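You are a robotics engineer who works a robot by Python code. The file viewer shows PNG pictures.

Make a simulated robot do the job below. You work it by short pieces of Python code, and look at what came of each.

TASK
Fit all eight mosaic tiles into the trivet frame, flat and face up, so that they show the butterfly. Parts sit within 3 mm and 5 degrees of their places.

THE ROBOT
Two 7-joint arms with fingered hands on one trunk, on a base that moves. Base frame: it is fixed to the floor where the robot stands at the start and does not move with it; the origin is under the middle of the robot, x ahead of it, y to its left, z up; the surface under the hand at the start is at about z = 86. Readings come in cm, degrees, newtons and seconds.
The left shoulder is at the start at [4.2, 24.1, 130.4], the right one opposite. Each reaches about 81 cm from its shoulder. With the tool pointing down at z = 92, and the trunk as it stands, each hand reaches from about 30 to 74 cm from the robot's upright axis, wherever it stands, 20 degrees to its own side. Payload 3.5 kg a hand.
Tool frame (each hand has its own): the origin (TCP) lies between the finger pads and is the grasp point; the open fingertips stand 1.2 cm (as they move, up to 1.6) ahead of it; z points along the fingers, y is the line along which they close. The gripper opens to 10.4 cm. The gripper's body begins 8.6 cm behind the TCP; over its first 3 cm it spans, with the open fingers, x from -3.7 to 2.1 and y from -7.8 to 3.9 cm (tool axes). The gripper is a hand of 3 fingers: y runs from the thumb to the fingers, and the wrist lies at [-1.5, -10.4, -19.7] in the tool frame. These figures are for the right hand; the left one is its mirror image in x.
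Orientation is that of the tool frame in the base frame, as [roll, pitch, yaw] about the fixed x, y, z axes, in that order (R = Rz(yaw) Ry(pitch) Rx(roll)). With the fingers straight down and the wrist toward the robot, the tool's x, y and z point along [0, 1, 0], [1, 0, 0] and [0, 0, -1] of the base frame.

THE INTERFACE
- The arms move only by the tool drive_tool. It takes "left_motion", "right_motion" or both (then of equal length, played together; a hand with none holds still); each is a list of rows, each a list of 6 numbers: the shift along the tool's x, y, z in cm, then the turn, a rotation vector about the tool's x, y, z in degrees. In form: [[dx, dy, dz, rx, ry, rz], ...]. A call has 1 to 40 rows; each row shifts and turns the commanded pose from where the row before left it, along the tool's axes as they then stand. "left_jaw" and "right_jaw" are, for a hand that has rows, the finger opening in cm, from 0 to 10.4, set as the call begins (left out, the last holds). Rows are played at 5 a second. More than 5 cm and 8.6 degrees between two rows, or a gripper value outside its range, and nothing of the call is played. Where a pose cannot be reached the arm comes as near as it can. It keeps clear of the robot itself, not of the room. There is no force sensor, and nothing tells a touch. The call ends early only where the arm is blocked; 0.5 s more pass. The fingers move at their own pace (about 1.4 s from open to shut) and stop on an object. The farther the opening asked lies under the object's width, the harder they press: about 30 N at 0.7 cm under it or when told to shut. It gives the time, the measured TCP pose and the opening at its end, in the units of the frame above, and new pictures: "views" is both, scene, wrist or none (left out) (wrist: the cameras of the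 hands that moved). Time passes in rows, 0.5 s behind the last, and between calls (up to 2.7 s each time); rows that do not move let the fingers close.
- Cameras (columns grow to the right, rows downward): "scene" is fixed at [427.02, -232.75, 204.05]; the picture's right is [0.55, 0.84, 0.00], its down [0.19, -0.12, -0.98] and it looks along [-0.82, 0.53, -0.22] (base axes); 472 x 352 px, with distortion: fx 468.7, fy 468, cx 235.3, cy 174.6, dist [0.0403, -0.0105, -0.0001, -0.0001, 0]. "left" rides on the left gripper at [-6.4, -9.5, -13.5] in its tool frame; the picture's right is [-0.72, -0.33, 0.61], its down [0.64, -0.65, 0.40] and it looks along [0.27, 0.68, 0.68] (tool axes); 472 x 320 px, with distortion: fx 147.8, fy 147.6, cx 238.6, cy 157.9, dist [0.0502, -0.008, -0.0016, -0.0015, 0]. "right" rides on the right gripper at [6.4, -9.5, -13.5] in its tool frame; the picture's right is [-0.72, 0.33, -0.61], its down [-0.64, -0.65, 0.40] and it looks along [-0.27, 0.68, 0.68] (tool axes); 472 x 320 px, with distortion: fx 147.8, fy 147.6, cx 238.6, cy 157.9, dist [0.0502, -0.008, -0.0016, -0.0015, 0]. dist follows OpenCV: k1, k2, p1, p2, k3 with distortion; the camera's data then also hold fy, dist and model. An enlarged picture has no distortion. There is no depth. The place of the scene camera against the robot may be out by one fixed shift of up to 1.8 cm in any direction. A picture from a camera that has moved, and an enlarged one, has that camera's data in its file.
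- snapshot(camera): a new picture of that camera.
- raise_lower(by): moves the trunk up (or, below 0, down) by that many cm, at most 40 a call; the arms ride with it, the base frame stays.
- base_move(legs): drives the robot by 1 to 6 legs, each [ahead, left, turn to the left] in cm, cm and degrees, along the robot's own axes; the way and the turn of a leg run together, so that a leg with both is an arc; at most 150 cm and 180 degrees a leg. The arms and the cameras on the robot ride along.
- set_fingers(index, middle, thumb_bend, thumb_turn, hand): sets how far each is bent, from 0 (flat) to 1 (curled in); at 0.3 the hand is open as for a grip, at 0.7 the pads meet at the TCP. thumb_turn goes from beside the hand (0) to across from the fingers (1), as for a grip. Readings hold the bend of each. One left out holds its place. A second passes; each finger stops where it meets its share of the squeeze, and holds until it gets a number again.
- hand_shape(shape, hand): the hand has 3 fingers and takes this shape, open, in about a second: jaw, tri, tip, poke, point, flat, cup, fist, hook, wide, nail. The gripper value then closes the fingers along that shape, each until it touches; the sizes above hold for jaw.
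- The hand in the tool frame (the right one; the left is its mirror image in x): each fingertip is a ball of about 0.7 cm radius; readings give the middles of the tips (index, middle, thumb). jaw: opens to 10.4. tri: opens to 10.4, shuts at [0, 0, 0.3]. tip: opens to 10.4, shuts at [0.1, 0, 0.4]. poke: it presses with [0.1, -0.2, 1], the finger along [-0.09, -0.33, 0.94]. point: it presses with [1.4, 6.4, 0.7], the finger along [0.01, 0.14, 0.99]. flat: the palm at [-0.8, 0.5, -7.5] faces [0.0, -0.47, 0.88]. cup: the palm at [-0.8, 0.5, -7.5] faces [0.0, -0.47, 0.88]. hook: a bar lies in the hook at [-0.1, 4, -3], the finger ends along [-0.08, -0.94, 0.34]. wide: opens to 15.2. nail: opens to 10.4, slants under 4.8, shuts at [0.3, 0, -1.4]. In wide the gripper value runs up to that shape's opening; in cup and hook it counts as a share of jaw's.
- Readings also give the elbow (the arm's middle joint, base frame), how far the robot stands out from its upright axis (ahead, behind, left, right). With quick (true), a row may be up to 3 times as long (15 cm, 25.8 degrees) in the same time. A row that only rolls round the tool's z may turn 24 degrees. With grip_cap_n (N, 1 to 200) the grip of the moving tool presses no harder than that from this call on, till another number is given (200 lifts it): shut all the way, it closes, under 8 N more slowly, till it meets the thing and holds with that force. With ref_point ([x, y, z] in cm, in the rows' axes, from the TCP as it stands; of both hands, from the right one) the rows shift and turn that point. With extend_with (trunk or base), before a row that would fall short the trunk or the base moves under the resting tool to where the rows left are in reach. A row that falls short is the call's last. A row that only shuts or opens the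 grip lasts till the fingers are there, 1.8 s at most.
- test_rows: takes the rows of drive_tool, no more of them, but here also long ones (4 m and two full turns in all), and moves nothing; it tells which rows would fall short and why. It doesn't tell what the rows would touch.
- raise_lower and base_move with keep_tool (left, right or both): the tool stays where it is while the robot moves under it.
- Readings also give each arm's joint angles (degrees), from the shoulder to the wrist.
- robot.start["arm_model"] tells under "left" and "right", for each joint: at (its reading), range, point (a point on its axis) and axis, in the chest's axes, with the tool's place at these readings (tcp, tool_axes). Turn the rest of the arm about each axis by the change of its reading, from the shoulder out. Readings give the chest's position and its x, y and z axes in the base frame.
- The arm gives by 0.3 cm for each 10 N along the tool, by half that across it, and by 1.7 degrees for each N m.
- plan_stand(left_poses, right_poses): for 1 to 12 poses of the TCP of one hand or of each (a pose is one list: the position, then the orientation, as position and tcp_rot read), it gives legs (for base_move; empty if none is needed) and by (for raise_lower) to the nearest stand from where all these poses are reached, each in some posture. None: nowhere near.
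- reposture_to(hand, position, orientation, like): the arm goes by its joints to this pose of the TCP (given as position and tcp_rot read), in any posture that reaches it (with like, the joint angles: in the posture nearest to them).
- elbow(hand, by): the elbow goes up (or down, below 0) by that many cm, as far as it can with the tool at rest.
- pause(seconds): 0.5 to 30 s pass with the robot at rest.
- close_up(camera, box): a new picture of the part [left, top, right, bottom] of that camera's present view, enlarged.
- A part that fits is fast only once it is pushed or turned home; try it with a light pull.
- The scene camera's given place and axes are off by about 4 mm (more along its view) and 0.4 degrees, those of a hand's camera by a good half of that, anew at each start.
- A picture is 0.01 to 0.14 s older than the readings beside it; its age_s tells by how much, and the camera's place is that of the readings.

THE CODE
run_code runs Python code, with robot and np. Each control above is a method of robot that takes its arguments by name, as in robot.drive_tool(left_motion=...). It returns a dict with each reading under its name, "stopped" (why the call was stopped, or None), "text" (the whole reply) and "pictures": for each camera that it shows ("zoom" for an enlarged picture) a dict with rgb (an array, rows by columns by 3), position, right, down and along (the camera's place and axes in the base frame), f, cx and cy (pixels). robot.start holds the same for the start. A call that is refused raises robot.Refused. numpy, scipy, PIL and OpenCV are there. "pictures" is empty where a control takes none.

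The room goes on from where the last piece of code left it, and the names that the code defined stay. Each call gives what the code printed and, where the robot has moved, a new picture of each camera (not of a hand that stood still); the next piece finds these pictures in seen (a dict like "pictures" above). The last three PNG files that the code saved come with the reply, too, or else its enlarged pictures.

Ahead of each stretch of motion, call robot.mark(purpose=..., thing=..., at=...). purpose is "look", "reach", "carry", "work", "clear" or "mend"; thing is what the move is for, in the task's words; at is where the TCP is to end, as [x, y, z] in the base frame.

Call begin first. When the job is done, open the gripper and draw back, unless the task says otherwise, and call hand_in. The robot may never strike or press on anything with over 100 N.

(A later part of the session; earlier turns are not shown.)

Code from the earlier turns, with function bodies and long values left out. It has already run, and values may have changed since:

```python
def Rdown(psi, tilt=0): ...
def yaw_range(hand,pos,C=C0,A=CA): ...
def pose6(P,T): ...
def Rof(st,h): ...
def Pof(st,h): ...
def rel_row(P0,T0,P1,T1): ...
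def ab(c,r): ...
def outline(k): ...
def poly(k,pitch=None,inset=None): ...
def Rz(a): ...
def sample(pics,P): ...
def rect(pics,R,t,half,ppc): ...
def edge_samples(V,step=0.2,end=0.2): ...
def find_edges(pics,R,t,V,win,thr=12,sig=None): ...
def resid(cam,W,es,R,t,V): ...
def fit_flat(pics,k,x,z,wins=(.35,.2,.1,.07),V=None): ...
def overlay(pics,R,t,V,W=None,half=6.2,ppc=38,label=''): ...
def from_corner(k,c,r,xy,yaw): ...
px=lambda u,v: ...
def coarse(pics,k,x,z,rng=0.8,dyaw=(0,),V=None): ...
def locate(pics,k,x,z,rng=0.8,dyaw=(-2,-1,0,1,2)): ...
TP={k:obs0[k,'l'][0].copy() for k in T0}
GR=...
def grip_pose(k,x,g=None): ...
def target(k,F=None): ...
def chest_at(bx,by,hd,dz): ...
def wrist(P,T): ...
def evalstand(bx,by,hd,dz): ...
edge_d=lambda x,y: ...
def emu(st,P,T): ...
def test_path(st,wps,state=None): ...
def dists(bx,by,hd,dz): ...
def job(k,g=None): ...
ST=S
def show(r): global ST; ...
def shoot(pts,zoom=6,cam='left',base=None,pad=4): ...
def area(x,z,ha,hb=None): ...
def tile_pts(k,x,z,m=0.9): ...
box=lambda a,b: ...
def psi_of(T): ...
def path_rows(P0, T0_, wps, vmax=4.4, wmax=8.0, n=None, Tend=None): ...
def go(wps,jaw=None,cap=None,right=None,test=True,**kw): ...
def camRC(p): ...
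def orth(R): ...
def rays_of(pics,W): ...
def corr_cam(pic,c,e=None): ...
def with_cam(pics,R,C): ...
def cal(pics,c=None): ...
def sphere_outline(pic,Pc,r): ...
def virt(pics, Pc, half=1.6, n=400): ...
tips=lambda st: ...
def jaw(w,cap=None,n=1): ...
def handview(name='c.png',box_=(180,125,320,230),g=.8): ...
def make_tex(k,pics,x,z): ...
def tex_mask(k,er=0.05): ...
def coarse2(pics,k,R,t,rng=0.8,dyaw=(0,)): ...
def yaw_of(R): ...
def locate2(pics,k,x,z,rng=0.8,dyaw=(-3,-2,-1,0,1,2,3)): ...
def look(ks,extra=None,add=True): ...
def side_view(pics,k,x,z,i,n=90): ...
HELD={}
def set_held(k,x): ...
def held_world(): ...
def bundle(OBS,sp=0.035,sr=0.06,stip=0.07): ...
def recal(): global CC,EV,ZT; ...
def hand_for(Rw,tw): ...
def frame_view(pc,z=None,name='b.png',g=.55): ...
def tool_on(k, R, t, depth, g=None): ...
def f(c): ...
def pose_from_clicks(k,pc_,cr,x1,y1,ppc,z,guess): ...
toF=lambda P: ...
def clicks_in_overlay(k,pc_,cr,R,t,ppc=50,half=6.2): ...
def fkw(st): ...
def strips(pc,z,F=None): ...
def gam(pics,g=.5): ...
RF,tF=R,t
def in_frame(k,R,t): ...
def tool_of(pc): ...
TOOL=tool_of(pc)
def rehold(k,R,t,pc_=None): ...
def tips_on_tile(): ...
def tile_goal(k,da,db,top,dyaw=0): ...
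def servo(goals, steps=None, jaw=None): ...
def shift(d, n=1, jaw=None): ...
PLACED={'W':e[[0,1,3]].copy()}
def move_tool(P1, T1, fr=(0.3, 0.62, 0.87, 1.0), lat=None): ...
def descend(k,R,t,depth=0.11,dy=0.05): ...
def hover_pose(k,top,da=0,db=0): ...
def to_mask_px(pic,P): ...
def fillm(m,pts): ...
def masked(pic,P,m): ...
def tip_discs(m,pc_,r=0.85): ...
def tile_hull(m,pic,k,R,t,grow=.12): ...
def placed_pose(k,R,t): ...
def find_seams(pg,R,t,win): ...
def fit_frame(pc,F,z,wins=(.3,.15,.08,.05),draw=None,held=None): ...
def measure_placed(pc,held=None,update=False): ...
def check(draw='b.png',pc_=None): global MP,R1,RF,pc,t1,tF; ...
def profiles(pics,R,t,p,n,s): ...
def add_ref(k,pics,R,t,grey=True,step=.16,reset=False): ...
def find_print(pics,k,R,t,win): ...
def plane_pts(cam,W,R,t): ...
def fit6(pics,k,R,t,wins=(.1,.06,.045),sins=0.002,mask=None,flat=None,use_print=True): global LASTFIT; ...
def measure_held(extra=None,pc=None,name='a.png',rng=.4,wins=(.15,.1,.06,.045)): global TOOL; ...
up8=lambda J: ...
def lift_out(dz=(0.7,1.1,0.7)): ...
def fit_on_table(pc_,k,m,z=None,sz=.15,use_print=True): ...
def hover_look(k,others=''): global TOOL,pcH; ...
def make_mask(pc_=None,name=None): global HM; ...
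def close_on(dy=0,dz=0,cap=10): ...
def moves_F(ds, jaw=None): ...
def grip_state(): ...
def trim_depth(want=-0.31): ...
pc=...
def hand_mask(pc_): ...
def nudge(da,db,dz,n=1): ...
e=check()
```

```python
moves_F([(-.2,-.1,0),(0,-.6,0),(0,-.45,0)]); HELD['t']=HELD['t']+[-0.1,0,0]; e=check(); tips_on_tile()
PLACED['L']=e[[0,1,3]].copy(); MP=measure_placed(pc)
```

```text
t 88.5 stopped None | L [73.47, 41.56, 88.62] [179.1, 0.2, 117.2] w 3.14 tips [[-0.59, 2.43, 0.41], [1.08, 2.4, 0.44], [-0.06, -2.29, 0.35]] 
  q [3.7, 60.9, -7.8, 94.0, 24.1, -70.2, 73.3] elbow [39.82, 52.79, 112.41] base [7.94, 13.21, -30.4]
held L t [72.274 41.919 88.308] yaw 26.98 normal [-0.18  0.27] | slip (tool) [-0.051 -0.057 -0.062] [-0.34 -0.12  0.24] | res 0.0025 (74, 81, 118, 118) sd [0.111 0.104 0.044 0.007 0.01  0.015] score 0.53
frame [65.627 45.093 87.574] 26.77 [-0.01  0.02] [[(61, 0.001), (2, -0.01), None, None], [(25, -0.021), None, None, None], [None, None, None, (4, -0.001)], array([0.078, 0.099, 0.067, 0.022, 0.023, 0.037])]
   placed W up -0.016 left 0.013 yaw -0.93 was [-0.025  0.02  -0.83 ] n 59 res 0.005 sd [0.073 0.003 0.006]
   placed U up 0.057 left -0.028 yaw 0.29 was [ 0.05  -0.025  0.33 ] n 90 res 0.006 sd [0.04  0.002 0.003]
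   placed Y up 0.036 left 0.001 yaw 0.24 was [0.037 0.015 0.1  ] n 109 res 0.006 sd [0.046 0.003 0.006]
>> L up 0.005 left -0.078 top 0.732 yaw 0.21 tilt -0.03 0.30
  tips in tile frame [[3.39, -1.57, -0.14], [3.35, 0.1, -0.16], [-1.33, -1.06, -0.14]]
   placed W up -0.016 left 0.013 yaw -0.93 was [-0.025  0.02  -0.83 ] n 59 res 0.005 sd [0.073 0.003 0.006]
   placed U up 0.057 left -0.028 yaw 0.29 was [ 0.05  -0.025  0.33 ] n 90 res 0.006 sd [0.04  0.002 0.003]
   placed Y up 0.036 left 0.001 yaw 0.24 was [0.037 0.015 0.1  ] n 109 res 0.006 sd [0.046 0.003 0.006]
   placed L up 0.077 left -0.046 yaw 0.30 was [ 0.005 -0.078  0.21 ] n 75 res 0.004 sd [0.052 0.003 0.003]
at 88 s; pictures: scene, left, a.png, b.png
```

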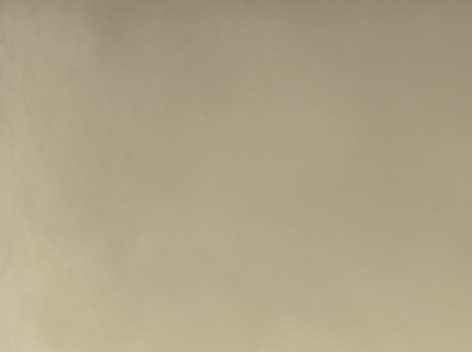

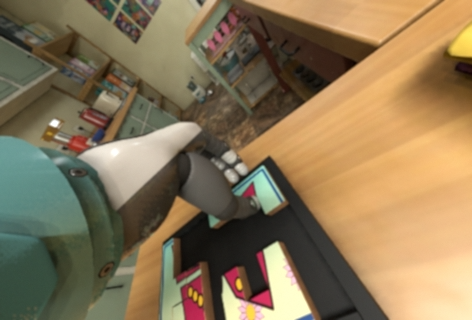

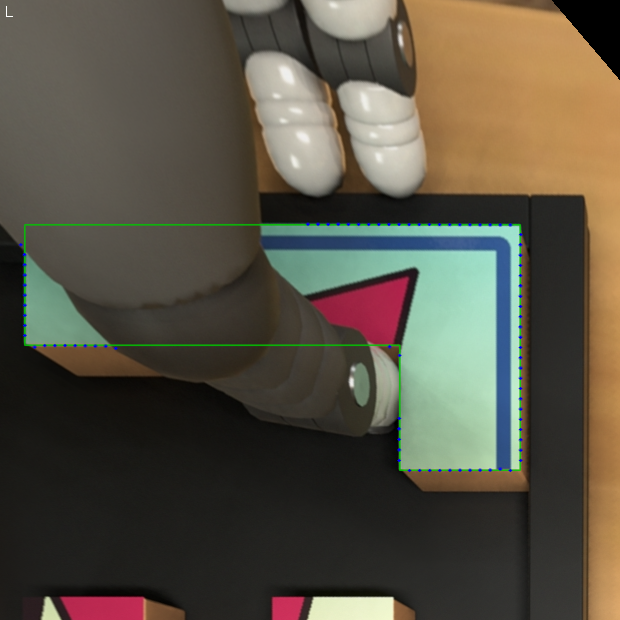

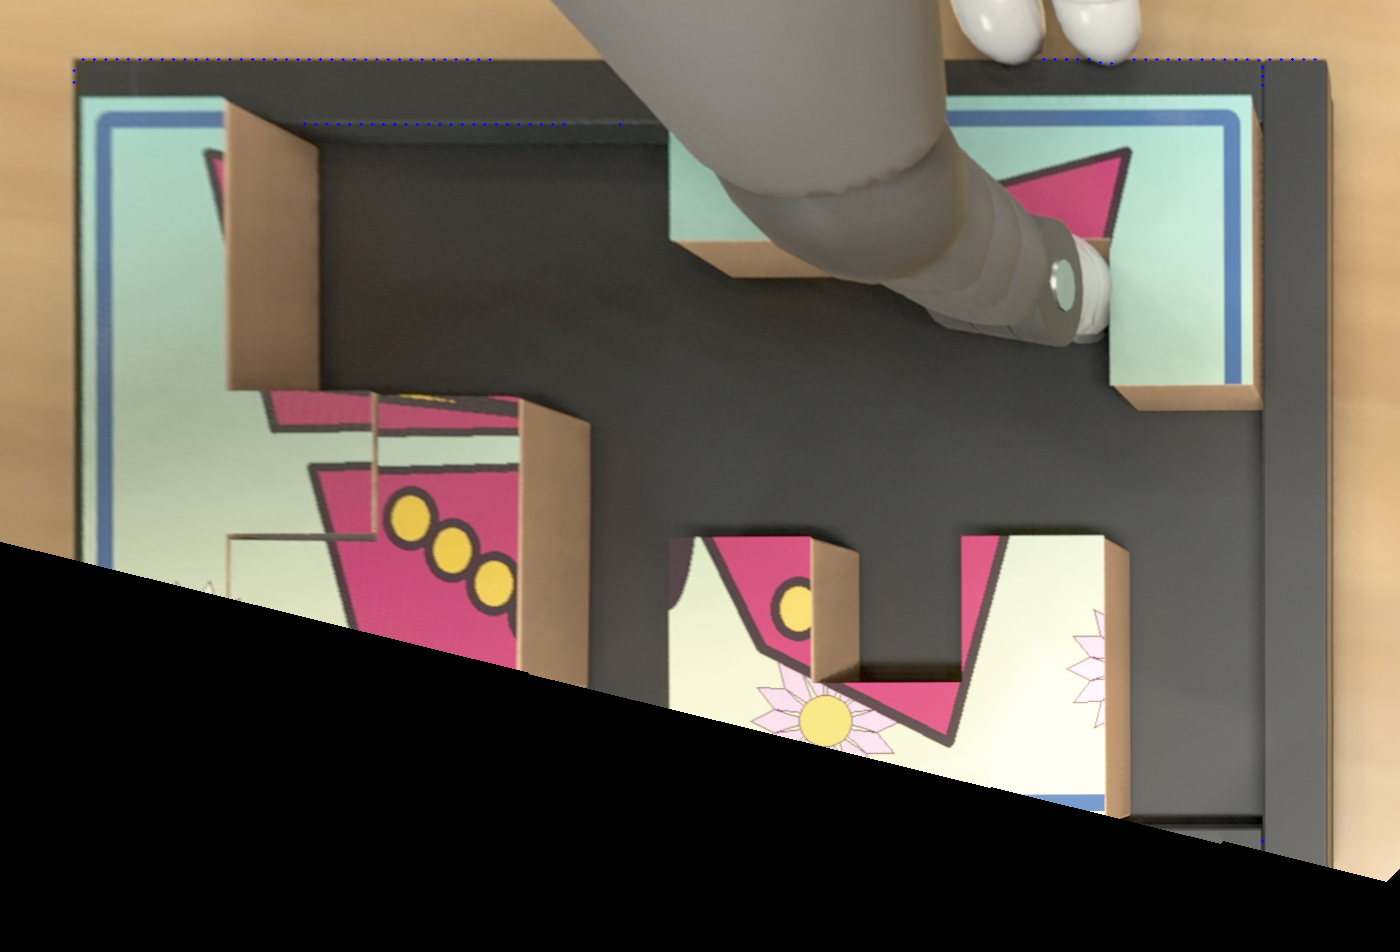

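```python
PLACED['L']=MP['L'][[0,1,3]].copy(); PLACED['U']=np.array([0.055,-0.027,0.32]); PLACED['Y']=np.array([0.04,0.01,0.15]); PLACED['W']=np.array([-0.02,0.02,-0.87])
GR['N']=((7.0,2.62),-90,2)
TP['N'][:2]+=[-.03,-.15]; TP['V'][:2]+=[-.03,-.15]; TP['P'][:2]+=[-.03,-.15]
xy,ps=grip_pose('N',TP['N']); P=Pof(ST,'left'); p0=psi_of(Rof(ST,'left'))
w=[(P+RF@[-.15,.15,0]+[0,0,1.6],p0),((66,34,92.5),p0),((54,16,93),p0-2),(np.r_[xy,90.0],ps)]
print(test_path(None,w+job('N')[1:],ST))
robot.mark(purpose='reach',thing='mosaic tile (N-shaped, right edge)',at=[float(xy[0]),float(xy[1]),87.35])
r=go(w,jaw=6.0)
Rk,tk=hover_look('N','VP'); handview()
```

```text
every row is in reach
14 rows t 92.0 stopped None | L [45.93, 0.57, 90.11] [180.0, -0.2, 111.3] w 5.85 tips [[-0.63, 3.64, 0.43], [1.06, 3.68, 0.38], [0.06, -3.76, 0.29]] 
  q [72.4, 13.3, -101.8, 105.9, 44.8, -112.2, 146.2] elbow [50.32, 21.28, 115.62] base [7.94, 13.2, -30.4]
V [54.293  7.134 87.311] 23.42 res 0.0215 (7, 20, 3, 5) sd z 0.095 inset 0.046
P [ 50.516 -13.146  87.21 ] 23.83 res 0.0036 (97, 115, 240, 240) sd z 0.009 inset 0.044
N [46.645  0.374 87.251] 111.1 res 0.0038 (70, 102, 0, 0) sd z 0.014 inset 0.042
  tips in tile frame [[-0.17, -3.21, 2.42], [1.52, -3.24, 2.49], [0.51, 4.19, 2.57]]
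at 92 s; pictures: scene, left, a.png, c.png
```

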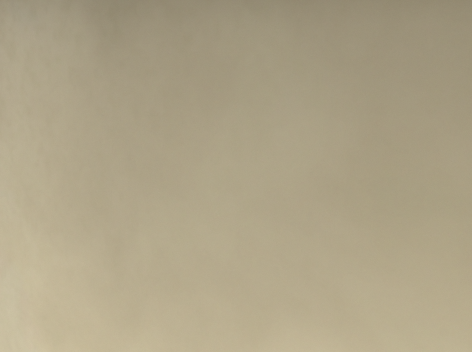

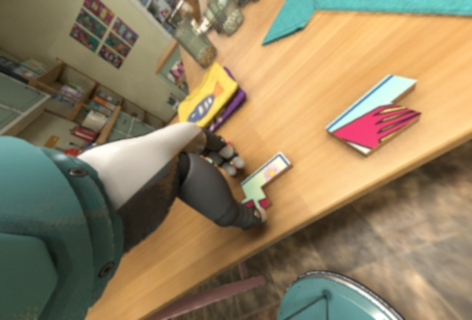

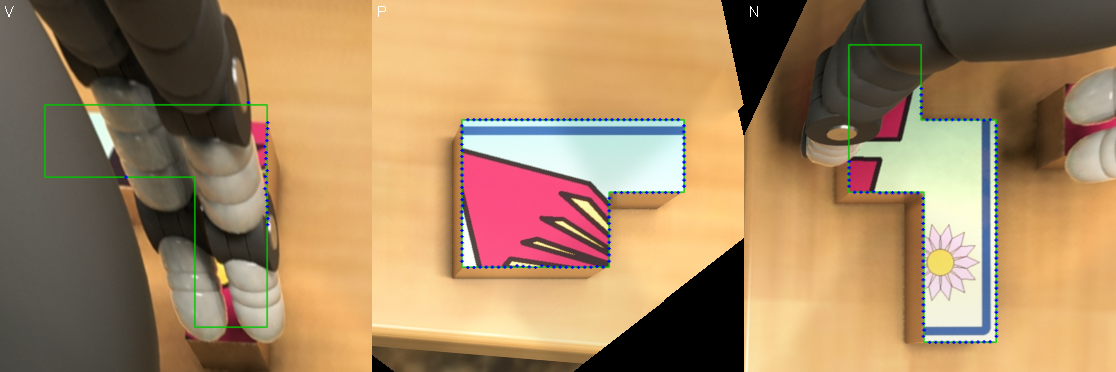

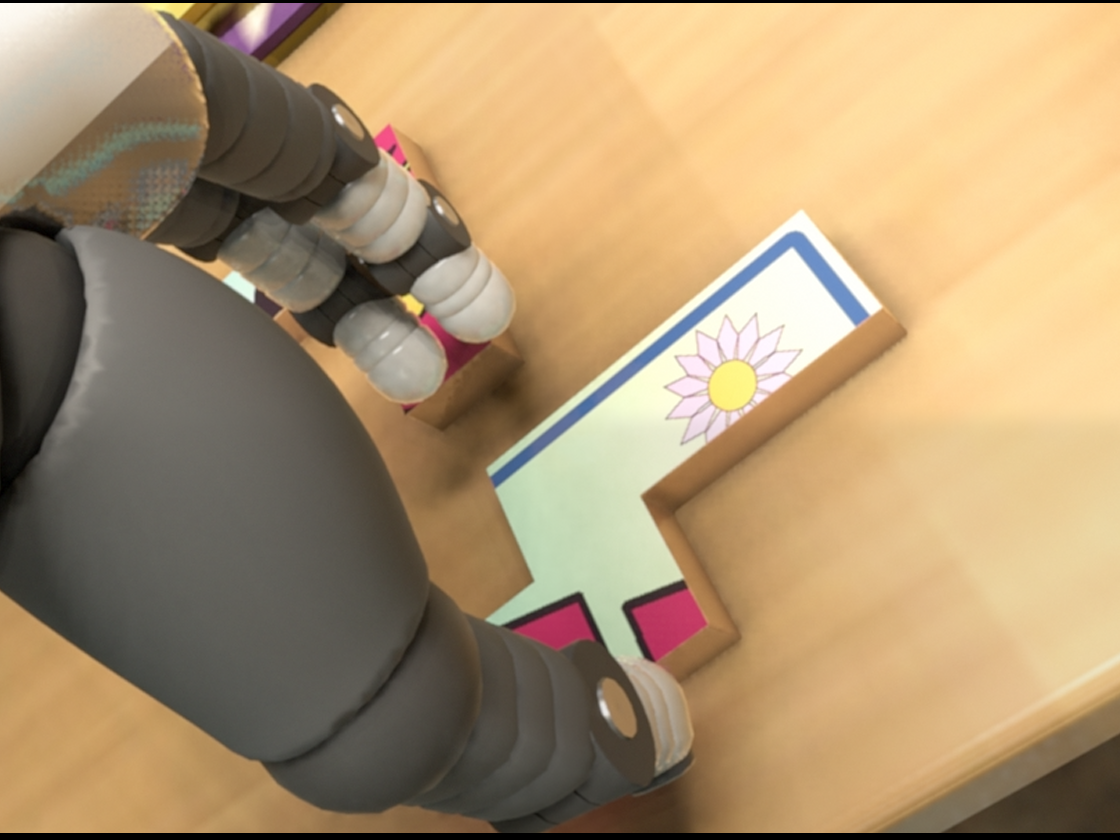

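```python
Rk,tk=fit_on_table(pcH,'N',hand_mask(pcH),z=87.215,sz=.003,use_print=False)[:2]; print(add_ref('N',pcH,Rk,tk,reset=True))
R1,t1,pc=descend('N',Rk,tk,depth=0.11,dy=0.0); q=grip_state()
```

```text
N [46.663  0.392 87.216] 111.13 res 0.0058 (72, 102, 0, 0) sd z 0.003 inset 0.041
212
[ 0.25  0.21  2.79 -0.02 -0.46  0.08] t 93.1 stopped None | L [46.18, 0.95, 87.41] [180.0, 0.3, 111.2] w 5.77 tips [[-0.63, 3.64, 0.43], [1.09, 3.63, 0.44], [0.06, -3.76, 0.29]] 
  q [70.8, 13.5, -105.0, 103.8, 42.2, -108.4, 147.4] elbow [49.96, 21.43, 114.77] base [7.94, 13.2, -30.4]
held N t [46.571  0.358 87.128] yaw 111.19 normal [-0.08 -0.06] | slip (tool) [-0.048 -0.083  0.043] [-0.12 -0.37 -0.  ] | res 0.0014 (62, 93, 203, 204) sd [0.077 0.074 0.064 0.004 0.004 0.007] score 0.78
  tips in tile frame [[0.12, -3.47, -0.29], [1.84, -3.46, -0.31], [0.81, 3.93, -0.13]]
  depths (nominal tips) [-0.25 -0.26 -0.14]
at 93 s; pictures: scene, left, a.png
```

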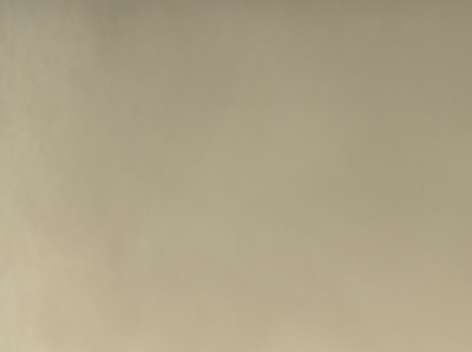

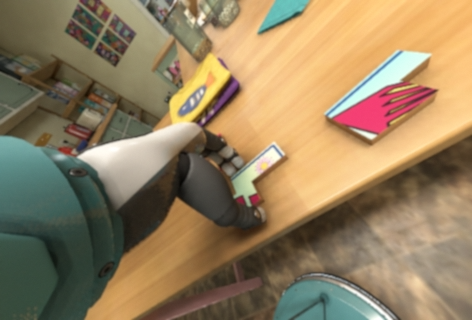

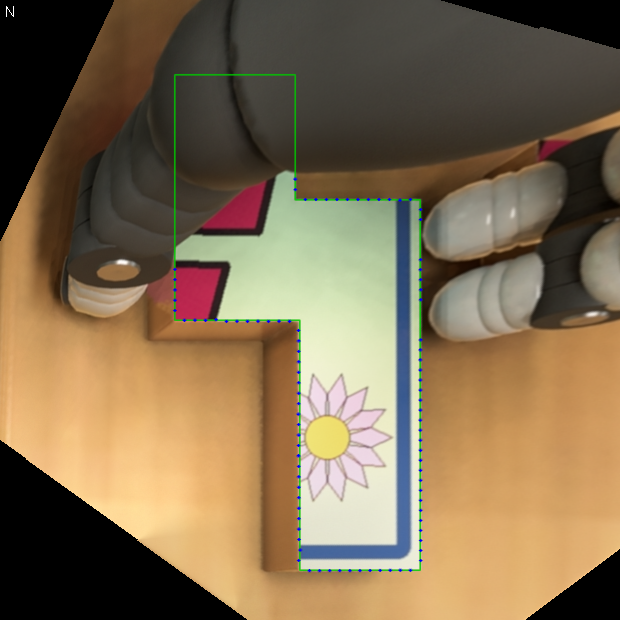

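```python
r=robot.drive_tool(left_motion=[[-0.14,-0.05,0.08,0,0,0]]); show(r); HELD['t']=HELD['t']-[-.14,-.05,.08]; measure_held(); q=grip_state()
if -0.42<q[:2,2].mean()<-0.27: R1,t1,pc=close_on(); grip_state()
```

```text
t 93.7 stopped None | L [46.12, 0.93, 87.33] [-180.0, 0.5, 111.3] w 5.97 tips [[-0.63, 3.64, 0.43], [1.15, 3.65, 0.4], [0.06, -3.76, 0.29]] 
  q [70.7, 13.3, -105.0, 103.6, 42.2, -108.4, 147.4] elbow [49.97, 21.59, 114.64] base [7.94, 13.2, -30.4]
held N t [46.734  0.322 87.177] yaw 111.21 normal [0.01 0.02] | slip (tool) [-0.085  0.034 -0.008] [-0.07  0.04 -0.03] | res 0.0015 (56, 89, 202, 203) sd [0.078 0.074 0.065 0.004 0.004 0.007] score 0.79
  depths (nominal tips) [-0.34 -0.35 -0.23]
t 95.0 stopped None | L [46.13, 0.94, 87.31] [-179.7, 0.4, 111.2] w 4.47 tips [[-0.56, 2.92, 0.3], [1.04, 2.91, 0.38], [-0.03, -3.07, 0.3]] 
  q [70.7, 13.4, -105.0, 103.6, 42.2, -108.3, 147.4] elbow [49.97, 21.59, 114.64] base [7.94, 13.2, -30.4]
held N t [46.663  0.277 87.182] yaw 111.28 normal [ 0.11 -0.04] | slip (tool) [-0.012 -0.106 -0.034] [-0.02 -0.12  0.08] | res 0.0014 (48, 79, 162, 162) sd [0.102 0.09  0.075 0.005 0.004 0.007] score 0.72
  tips in tile frame [[0.14, -2.77, -0.28], [1.74, -2.76, -0.37], [0.67, 3.22, -0.26]]
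  depths (nominal tips) [-0.37 -0.38 -0.26]
at 95 s; pictures: scene, left, c.png, a.png
```

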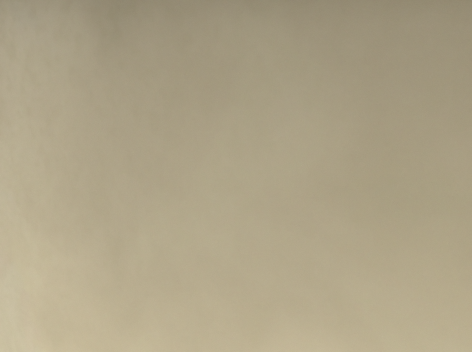

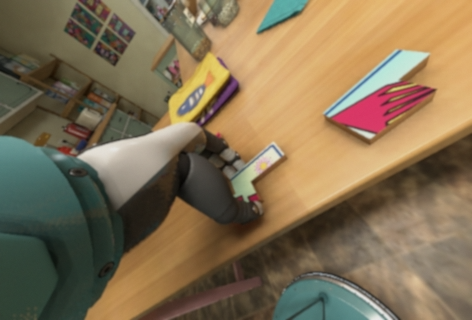

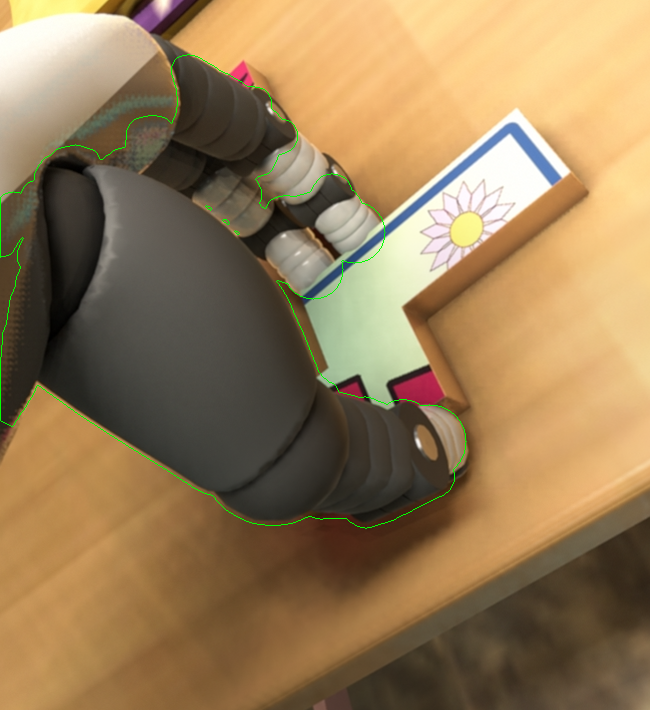

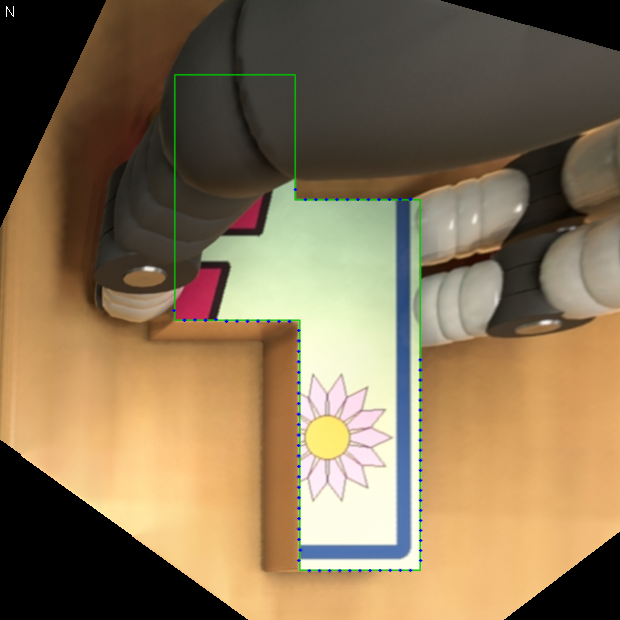

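```python
FR=np.array([65.57,45.13,26.77]); ZR=87.64
P1,T1=hover_pose('N',2.3,0.07,-0.04)
robot.mark(purpose='carry',thing='mosaic tile (N-shaped, right edge)',at=[float(P1[0]),float(P1[1]),88.8])
P=Pof(ST,'left'); p0=psi_of(Rof(ST,'left'))
r=go([(P+[0,0.1,1.3],p0-1),(P+[1,3,2.7],p0-9),((55,20,90.6),-26),(P1+[-1.5,-2.2,.55],psi_of(T1)+4),(P1,psi_of(T1))],Tend=T1,vmax=3.8)
e=check(); tips_on_tile()
```

```text
15 rows t 98.5 stopped None | L [68.86, 38.13, 89.96] [-179.9, 0.1, 26.8] w 4.38 tips [[-0.57, 2.8, 0.42], [1.04, 2.91, 0.38], [-0.03, -3.07, 0.3]] 
  q [87.7, 85.5, -118.9, 81.1, 140.2, -32.6, -72.4] elbow [43.61, 55.05, 125.6] base [7.94, 13.2, -30.4]
held N t [68.352 37.754 89.98 ] yaw 26.74 normal [-1.13 -0.61] | slip (tool) [-0.012 -0.056  0.087] [ 0.25 -0.86 -0.09] | res 0.0021 (64, 79, 163, 163) sd [0.086 0.102 0.073 0.005 0.004 0.008] score 0.67
frame [65.581 45.135 87.716] 26.77 [-0.   -0.01] [[(47, 0.0), None, (83, 0.0), (7, -0.008)], [(11, -0.011), None, None, None], [None, None, None, (6, -0.0)], array([0.089, 0.094, 0.059, 0.012, 0.02 , 0.015])]
   placed W up -0.026 left 0.012 yaw -0.84 was [-0.02  0.02 -0.87] n 40 res 0.007 sd [0.1   0.004 0.005]
   placed U up 0.051 left -0.017 yaw 0.28 was [ 0.055 -0.027  0.32 ] n 137 res 0.003 sd [0.026 0.001 0.001]
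numpy/_core/fromnumeric.py:3860: RuntimeWarning: Mean of empty slice.
  return _methods._mean(a, axis=axis, dtype=dtype,
numpy/_core/_methods.py:144: RuntimeWarning: invalid value encountered in scalar divide
  ret = ret.dtype.type(ret / rcount)
   placed Y up 0.040 left 0.010 yaw 0.15 was [0.04 0.01 0.15] n 0 res nan sd [0. 0. 0.]
   placed L up 0.069 left -0.052 yaw 0.38 was [ 0.077 -0.046  0.3  ] n 68 res 0.003 sd [0.061 0.004 0.004]
>> N up 0.150 left -0.087 top 2.265 yaw -0.03 tilt -1.27 -0.02
  tips in tile frame [[0.14, -2.71, -0.3], [1.75, -2.82, -0.3], [0.68, 3.16, -0.2]]
at 99 s; pictures: scene, left, a.png, b.png
```

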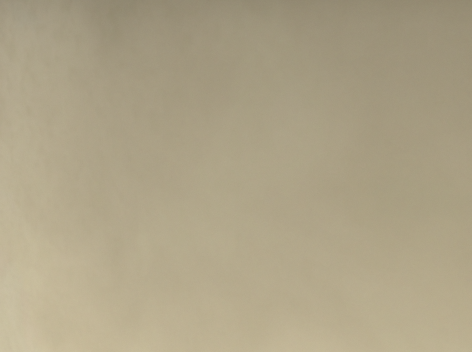

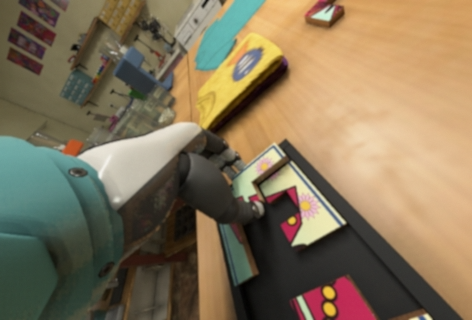

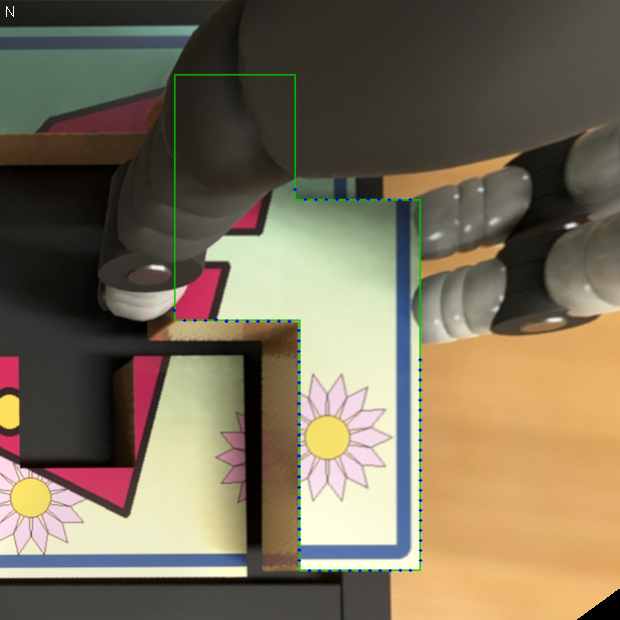

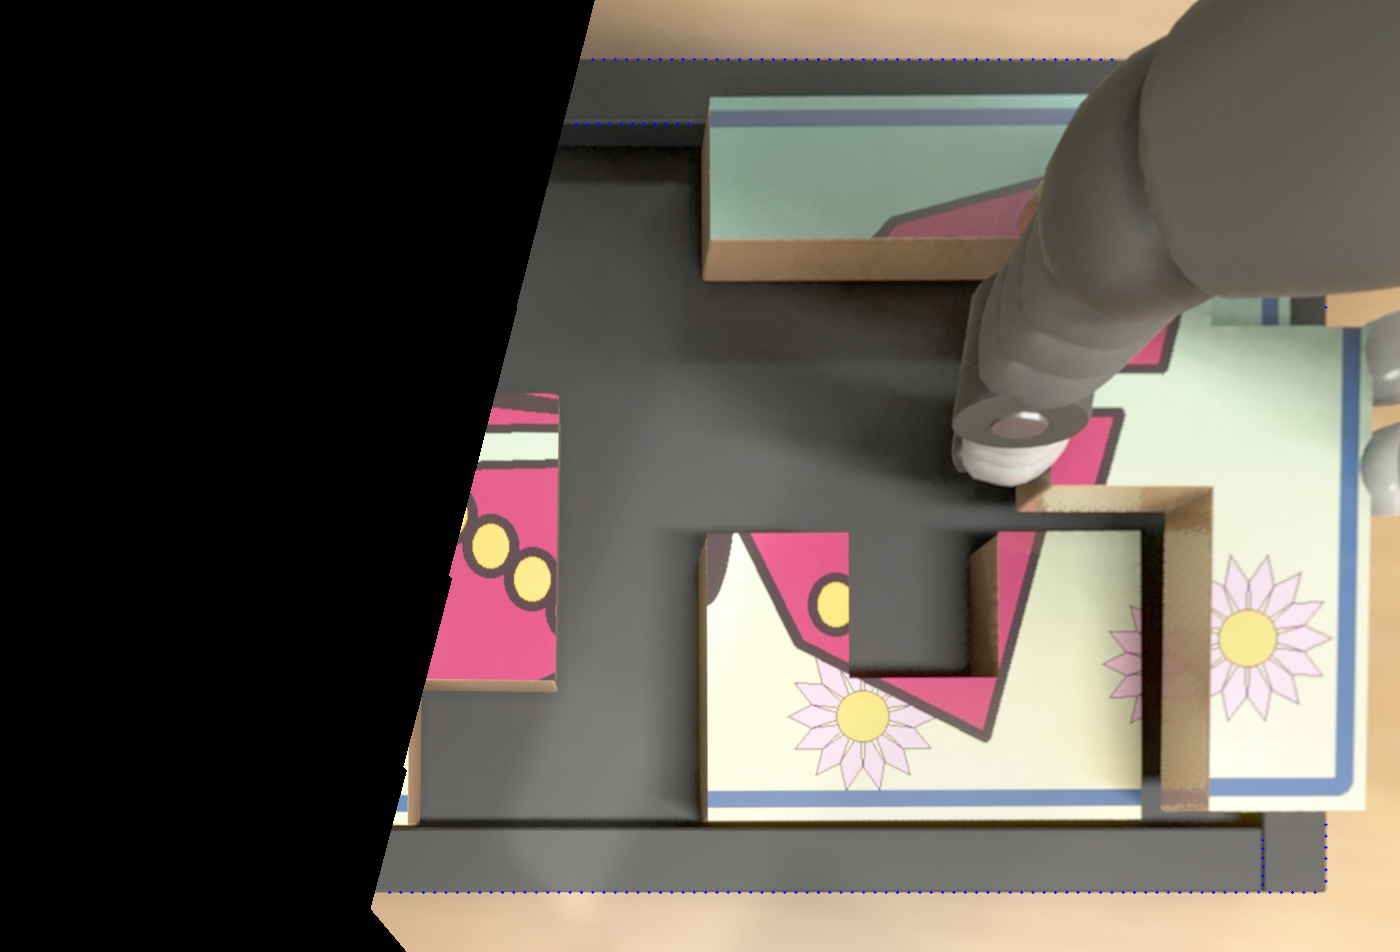

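```python
import warnings; warnings.filterwarnings('ignore')
servo([tile_goal('N',.07,-.04,1.97)],steps=[2])
e=check(); tips_on_tile()
```

```text
2 rows [-0.08 -0.05  0.31 -0.02 -1.27 -0.03] t 99.3 stopped None | L [68.81, 38.12, 89.65] [-179.9, 1.8, 26.9] w 4.38 tips [[-0.57, 2.8, 0.42], [1.04, 2.91, 0.38], [-0.03, -3.07, 0.3]] 
  q [86.9, 84.4, -118.7, 79.4, 142.6, -34.1, -73.4] elbow [43.93, 54.82, 125.24] base [7.94, 13.2, -30.4]
held N t [68.252 37.626 89.534] yaw 26.9 normal [ 0.29 -0.09] | slip (tool) [-0.    -0.003 -0.002] [ 0.   -0.05  0.03] | res 0.0016 (64, 79, 163, 163) sd [0.088 0.103 0.073 0.004 0.004 0.008] score 0.72
frame [65.561 45.12  87.547] 26.83 [0. 0.] [[(49, 0.0), None, (83, -0.0), (6, -0.007)], [(10, -0.016), None, None, None], [None, None, None, (6, 0.001)], array([0.088, 0.094, 0.059, 0.011, 0.019, 0.015])]
   placed W up -0.028 left 0.004 yaw -0.98 was [-0.02  0.02 -0.87] n 36 res 0.006 sd [0.135 0.004 0.007]
   placed U up 0.047 left -0.023 yaw 0.27 was [ 0.055 -0.027  0.32 ] n 126 res 0.003 sd [0.025 0.001 0.001]
   placed Y up 0.040 left 0.010 yaw 0.15 was [0.04 0.01 0.15] n 0 res nan sd [0. 0. 0.]
   placed L up 0.068 left -0.060 yaw 0.45 was [ 0.077 -0.046  0.3  ] n 69 res 0.003 sd [0.057 0.004 0.004]
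>> N up 0.018 left -0.151 top 1.987 yaw 0.06 tilt 0.22 -0.21
  tips in tile frame [[0.14, -2.71, -0.3], [1.75, -2.82, -0.3], [0.68, 3.16, -0.2]]
at 99 s; pictures: scene, a.png, b.png
```

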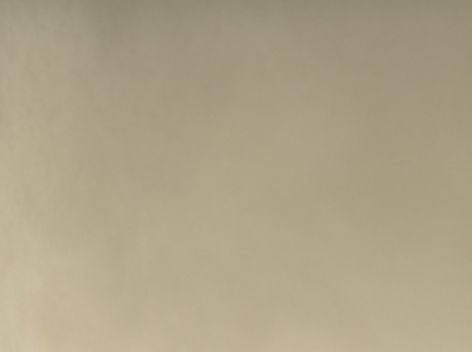

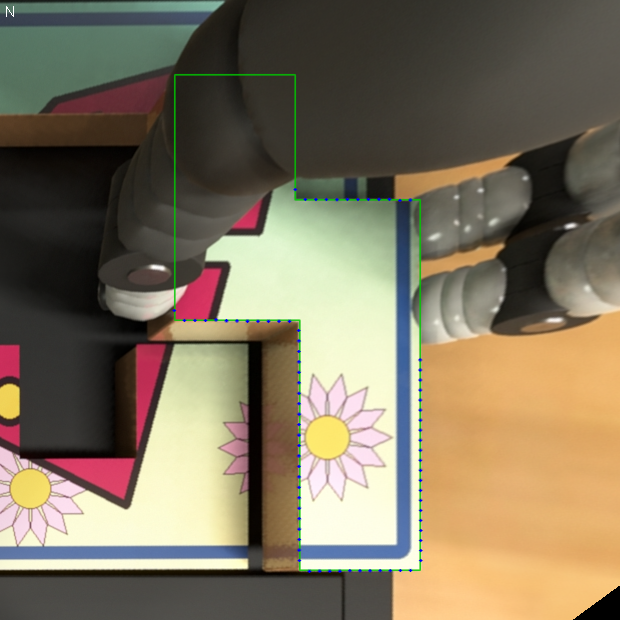

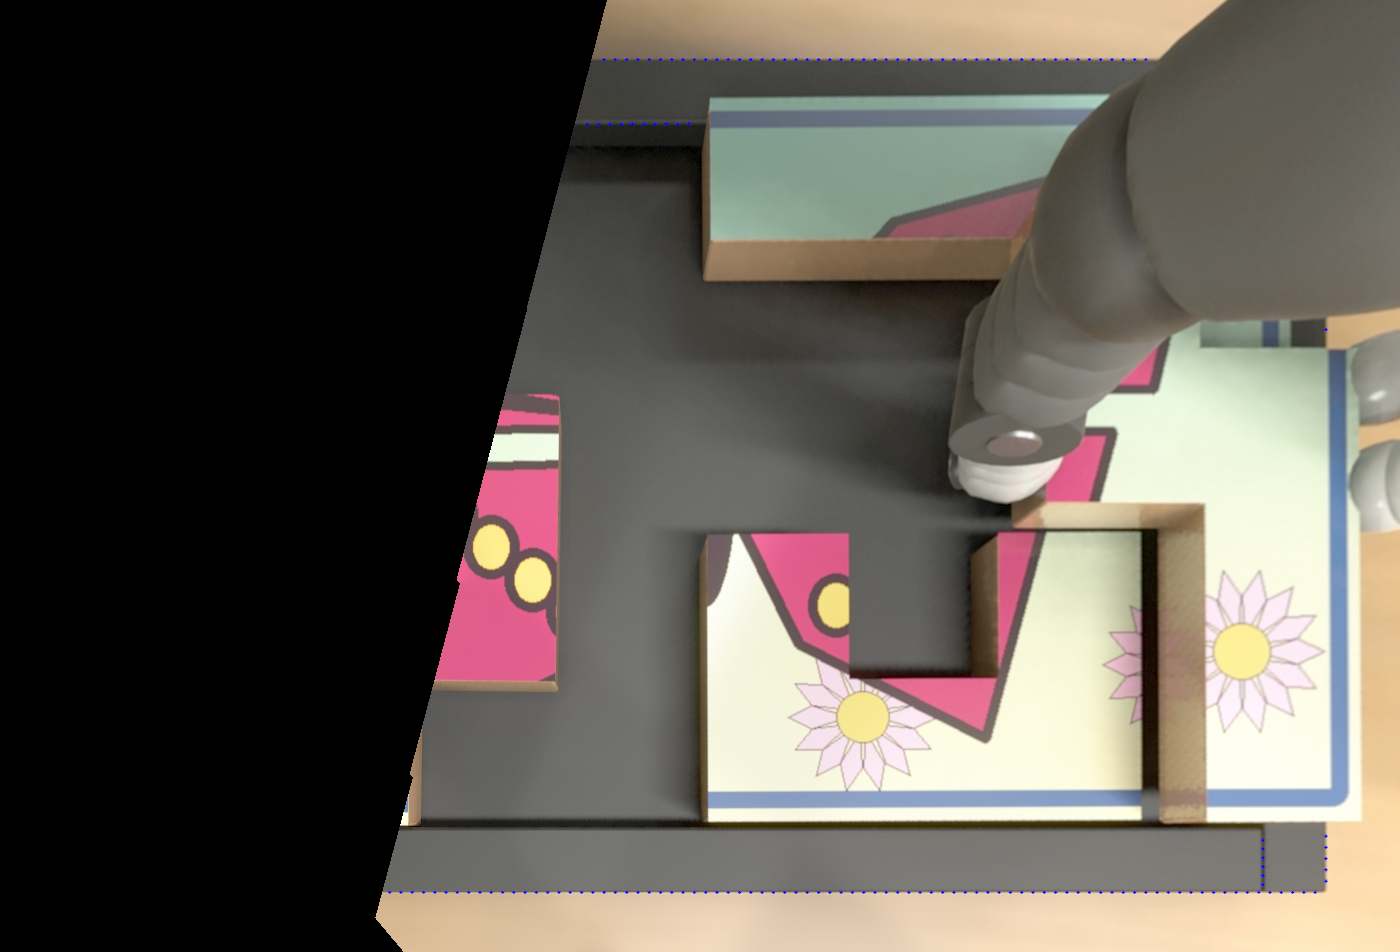

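```python
P=Pof(ST,'left'); robot.mark(purpose='carry',thing='mosaic tile N into the trivet frame',at=[float(P[0]),float(P[1]),float(P[2]-0.9)])
nudge(0.05,0.12,-0.15)
e=check()
```

```text
t 99.8 stopped None | L [68.82, 38.24, 89.55] [-179.8, 1.7, 26.8] w 4.38 tips [[-0.57, 2.8, 0.42], [1.04, 2.91, 0.38], [-0.03, -3.07, 0.3]] 
  q [86.4, 84.2, -118.7, 78.9, 143.5, -34.1, -74.4] elbow [44.09, 54.55, 125.36] base [7.94, 13.2, -30.4]
held N t [68.215 37.813 89.371] yaw 26.81 normal [ 0.44 -0.08] | slip (tool) [0.    0.002 0.001] [ 0.01 -0.02  0.01] | res 0.002 (70, 79, 163, 163) sd [0.086 0.097 0.068 0.004 0.004 0.008] score 0.73
frame [65.519 45.147 87.569] 26.77 [ 0.02 -0.02] [[(49, 0.0), None, (83, -0.0), (6, -0.007)], [(11, -0.011), None, None, None], [None, None, None, (6, -0.0)], array([0.089, 0.096, 0.059, 0.012, 0.02 , 0.015])]
   placed W up -0.020 left 0.026 yaw -0.88 was [-0.02  0.02 -0.87] n 39 res 0.007 sd [0.098 0.004 0.005]
   placed U up 0.053 left -0.006 yaw 0.28 was [ 0.055 -0.027  0.32 ] n 103 res 0.003 sd [0.027 0.001 0.002]
   placed Y up 0.040 left 0.010 yaw 0.15 was [0.04 0.01 0.15] n 0 res nan sd [0. 0. 0.]
   placed L up 0.070 left -0.036 yaw 0.37 was [ 0.077 -0.046  0.3  ] n 67 res 0.003 sd [0.059 0.004 0.004]
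>> N up 0.104 left -0.011 top 1.805 yaw 0.05 tilt 0.35 -0.24
at 100 s; pictures: scene, a.png, b.png
```

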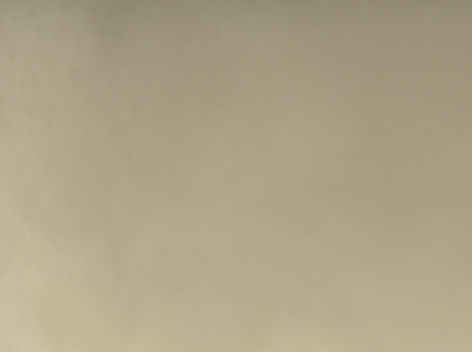

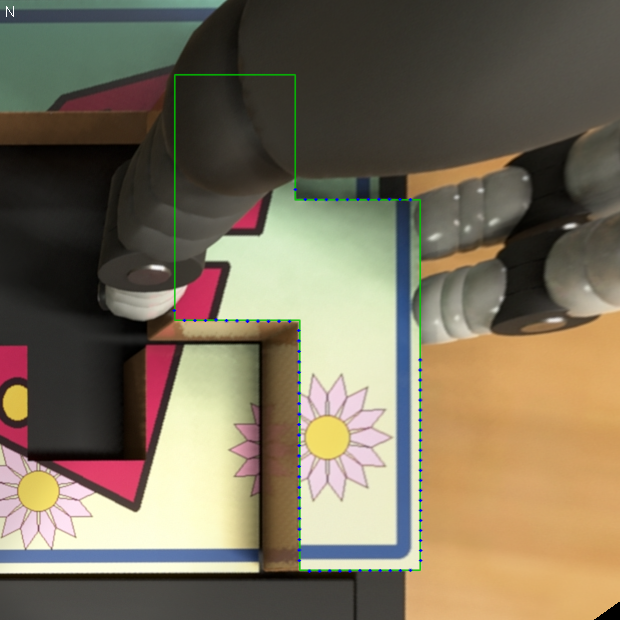

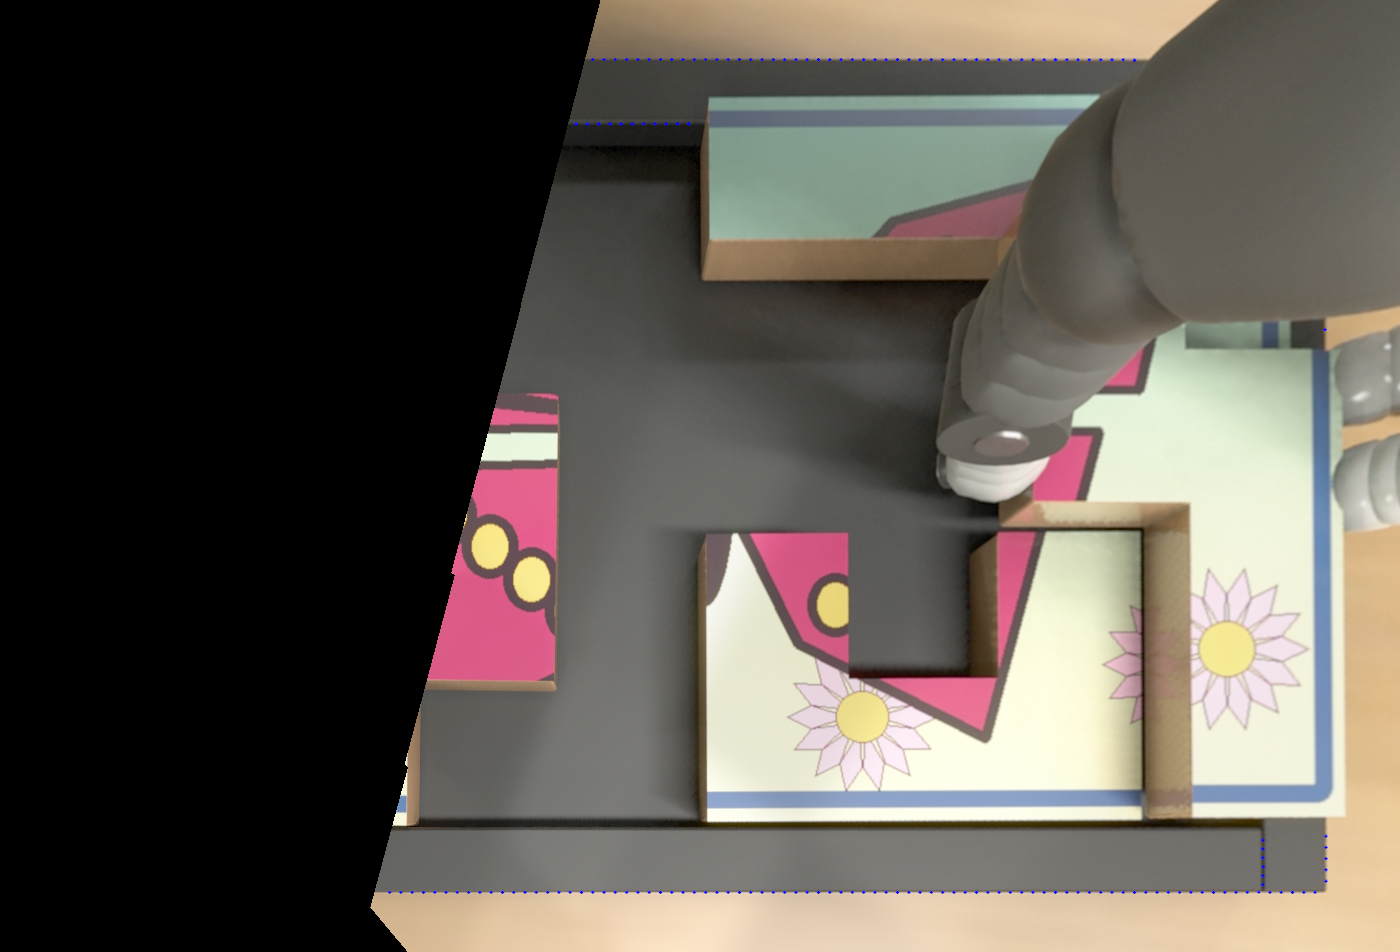

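```python
M=TOOL[1].T@RF
rows=[[float(v) for v in M@np.array(d)]+[0,0,0] for d in [(-0.025,-0.015,-0.15),(0,0,-0.22),(0,0,-0.22)]]
r=robot.drive_tool(left_motion=rows); show(r)
e=check()
```

```text
t 100.7 stopped None | L [68.8, 38.16, 89.09] [-179.8, 1.7, 26.9] w 4.38 tips [[-0.57, 2.8, 0.42], [1.04, 2.91, 0.38], [-0.03, -3.07, 0.3]] 
  q [85.2, 83.5, -118.6, 78.4, 145.2, -33.3, -75.8] elbow [43.73, 54.48, 125.11] base [7.94, 13.2, -30.4]
held N t [68.238 37.711 88.9  ] yaw 26.84 normal [ 0.24 -0.04] | slip (tool) [ 0.    -0.001 -0.001] [-0.06  0.01 -0.05] | res 0.0023 (72, 79, 163, 163) sd [0.086 0.1   0.069 0.004 0.004 0.008] score 0.76
frame [65.572 45.142 87.677] 26.82 [-0.   -0.01] [[(50, 0.001), None, (82, 0.0), (6, -0.01)], [(10, -0.014), None, None, None], [None, None, None, (6, 0.001)], array([0.087, 0.094, 0.06 , 0.012, 0.02 , 0.015])]
   placed W up -0.023 left 0.013 yaw -1.01 was [-0.02  0.02 -0.87] n 35 res 0.006 sd [0.136 0.005 0.007]
   placed U up 0.048 left -0.016 yaw 0.25 was [ 0.055 -0.027  0.32 ] n 101 res 0.003 sd [0.03  0.001 0.002]
   placed Y up 0.040 left 0.010 yaw 0.15 was [0.04 0.01 0.15] n 0 res nan sd [0. 0. 0.]
   placed L up 0.069 left -0.054 yaw 0.42 was [ 0.077 -0.046  0.3  ] n 69 res 0.003 sd [0.056 0.004 0.004]
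>> N up 0.027 left -0.085 top 1.224 yaw 0.03 tilt 0.20 -0.14
at 101 s; pictures: scene, left, a.png, b.png
```

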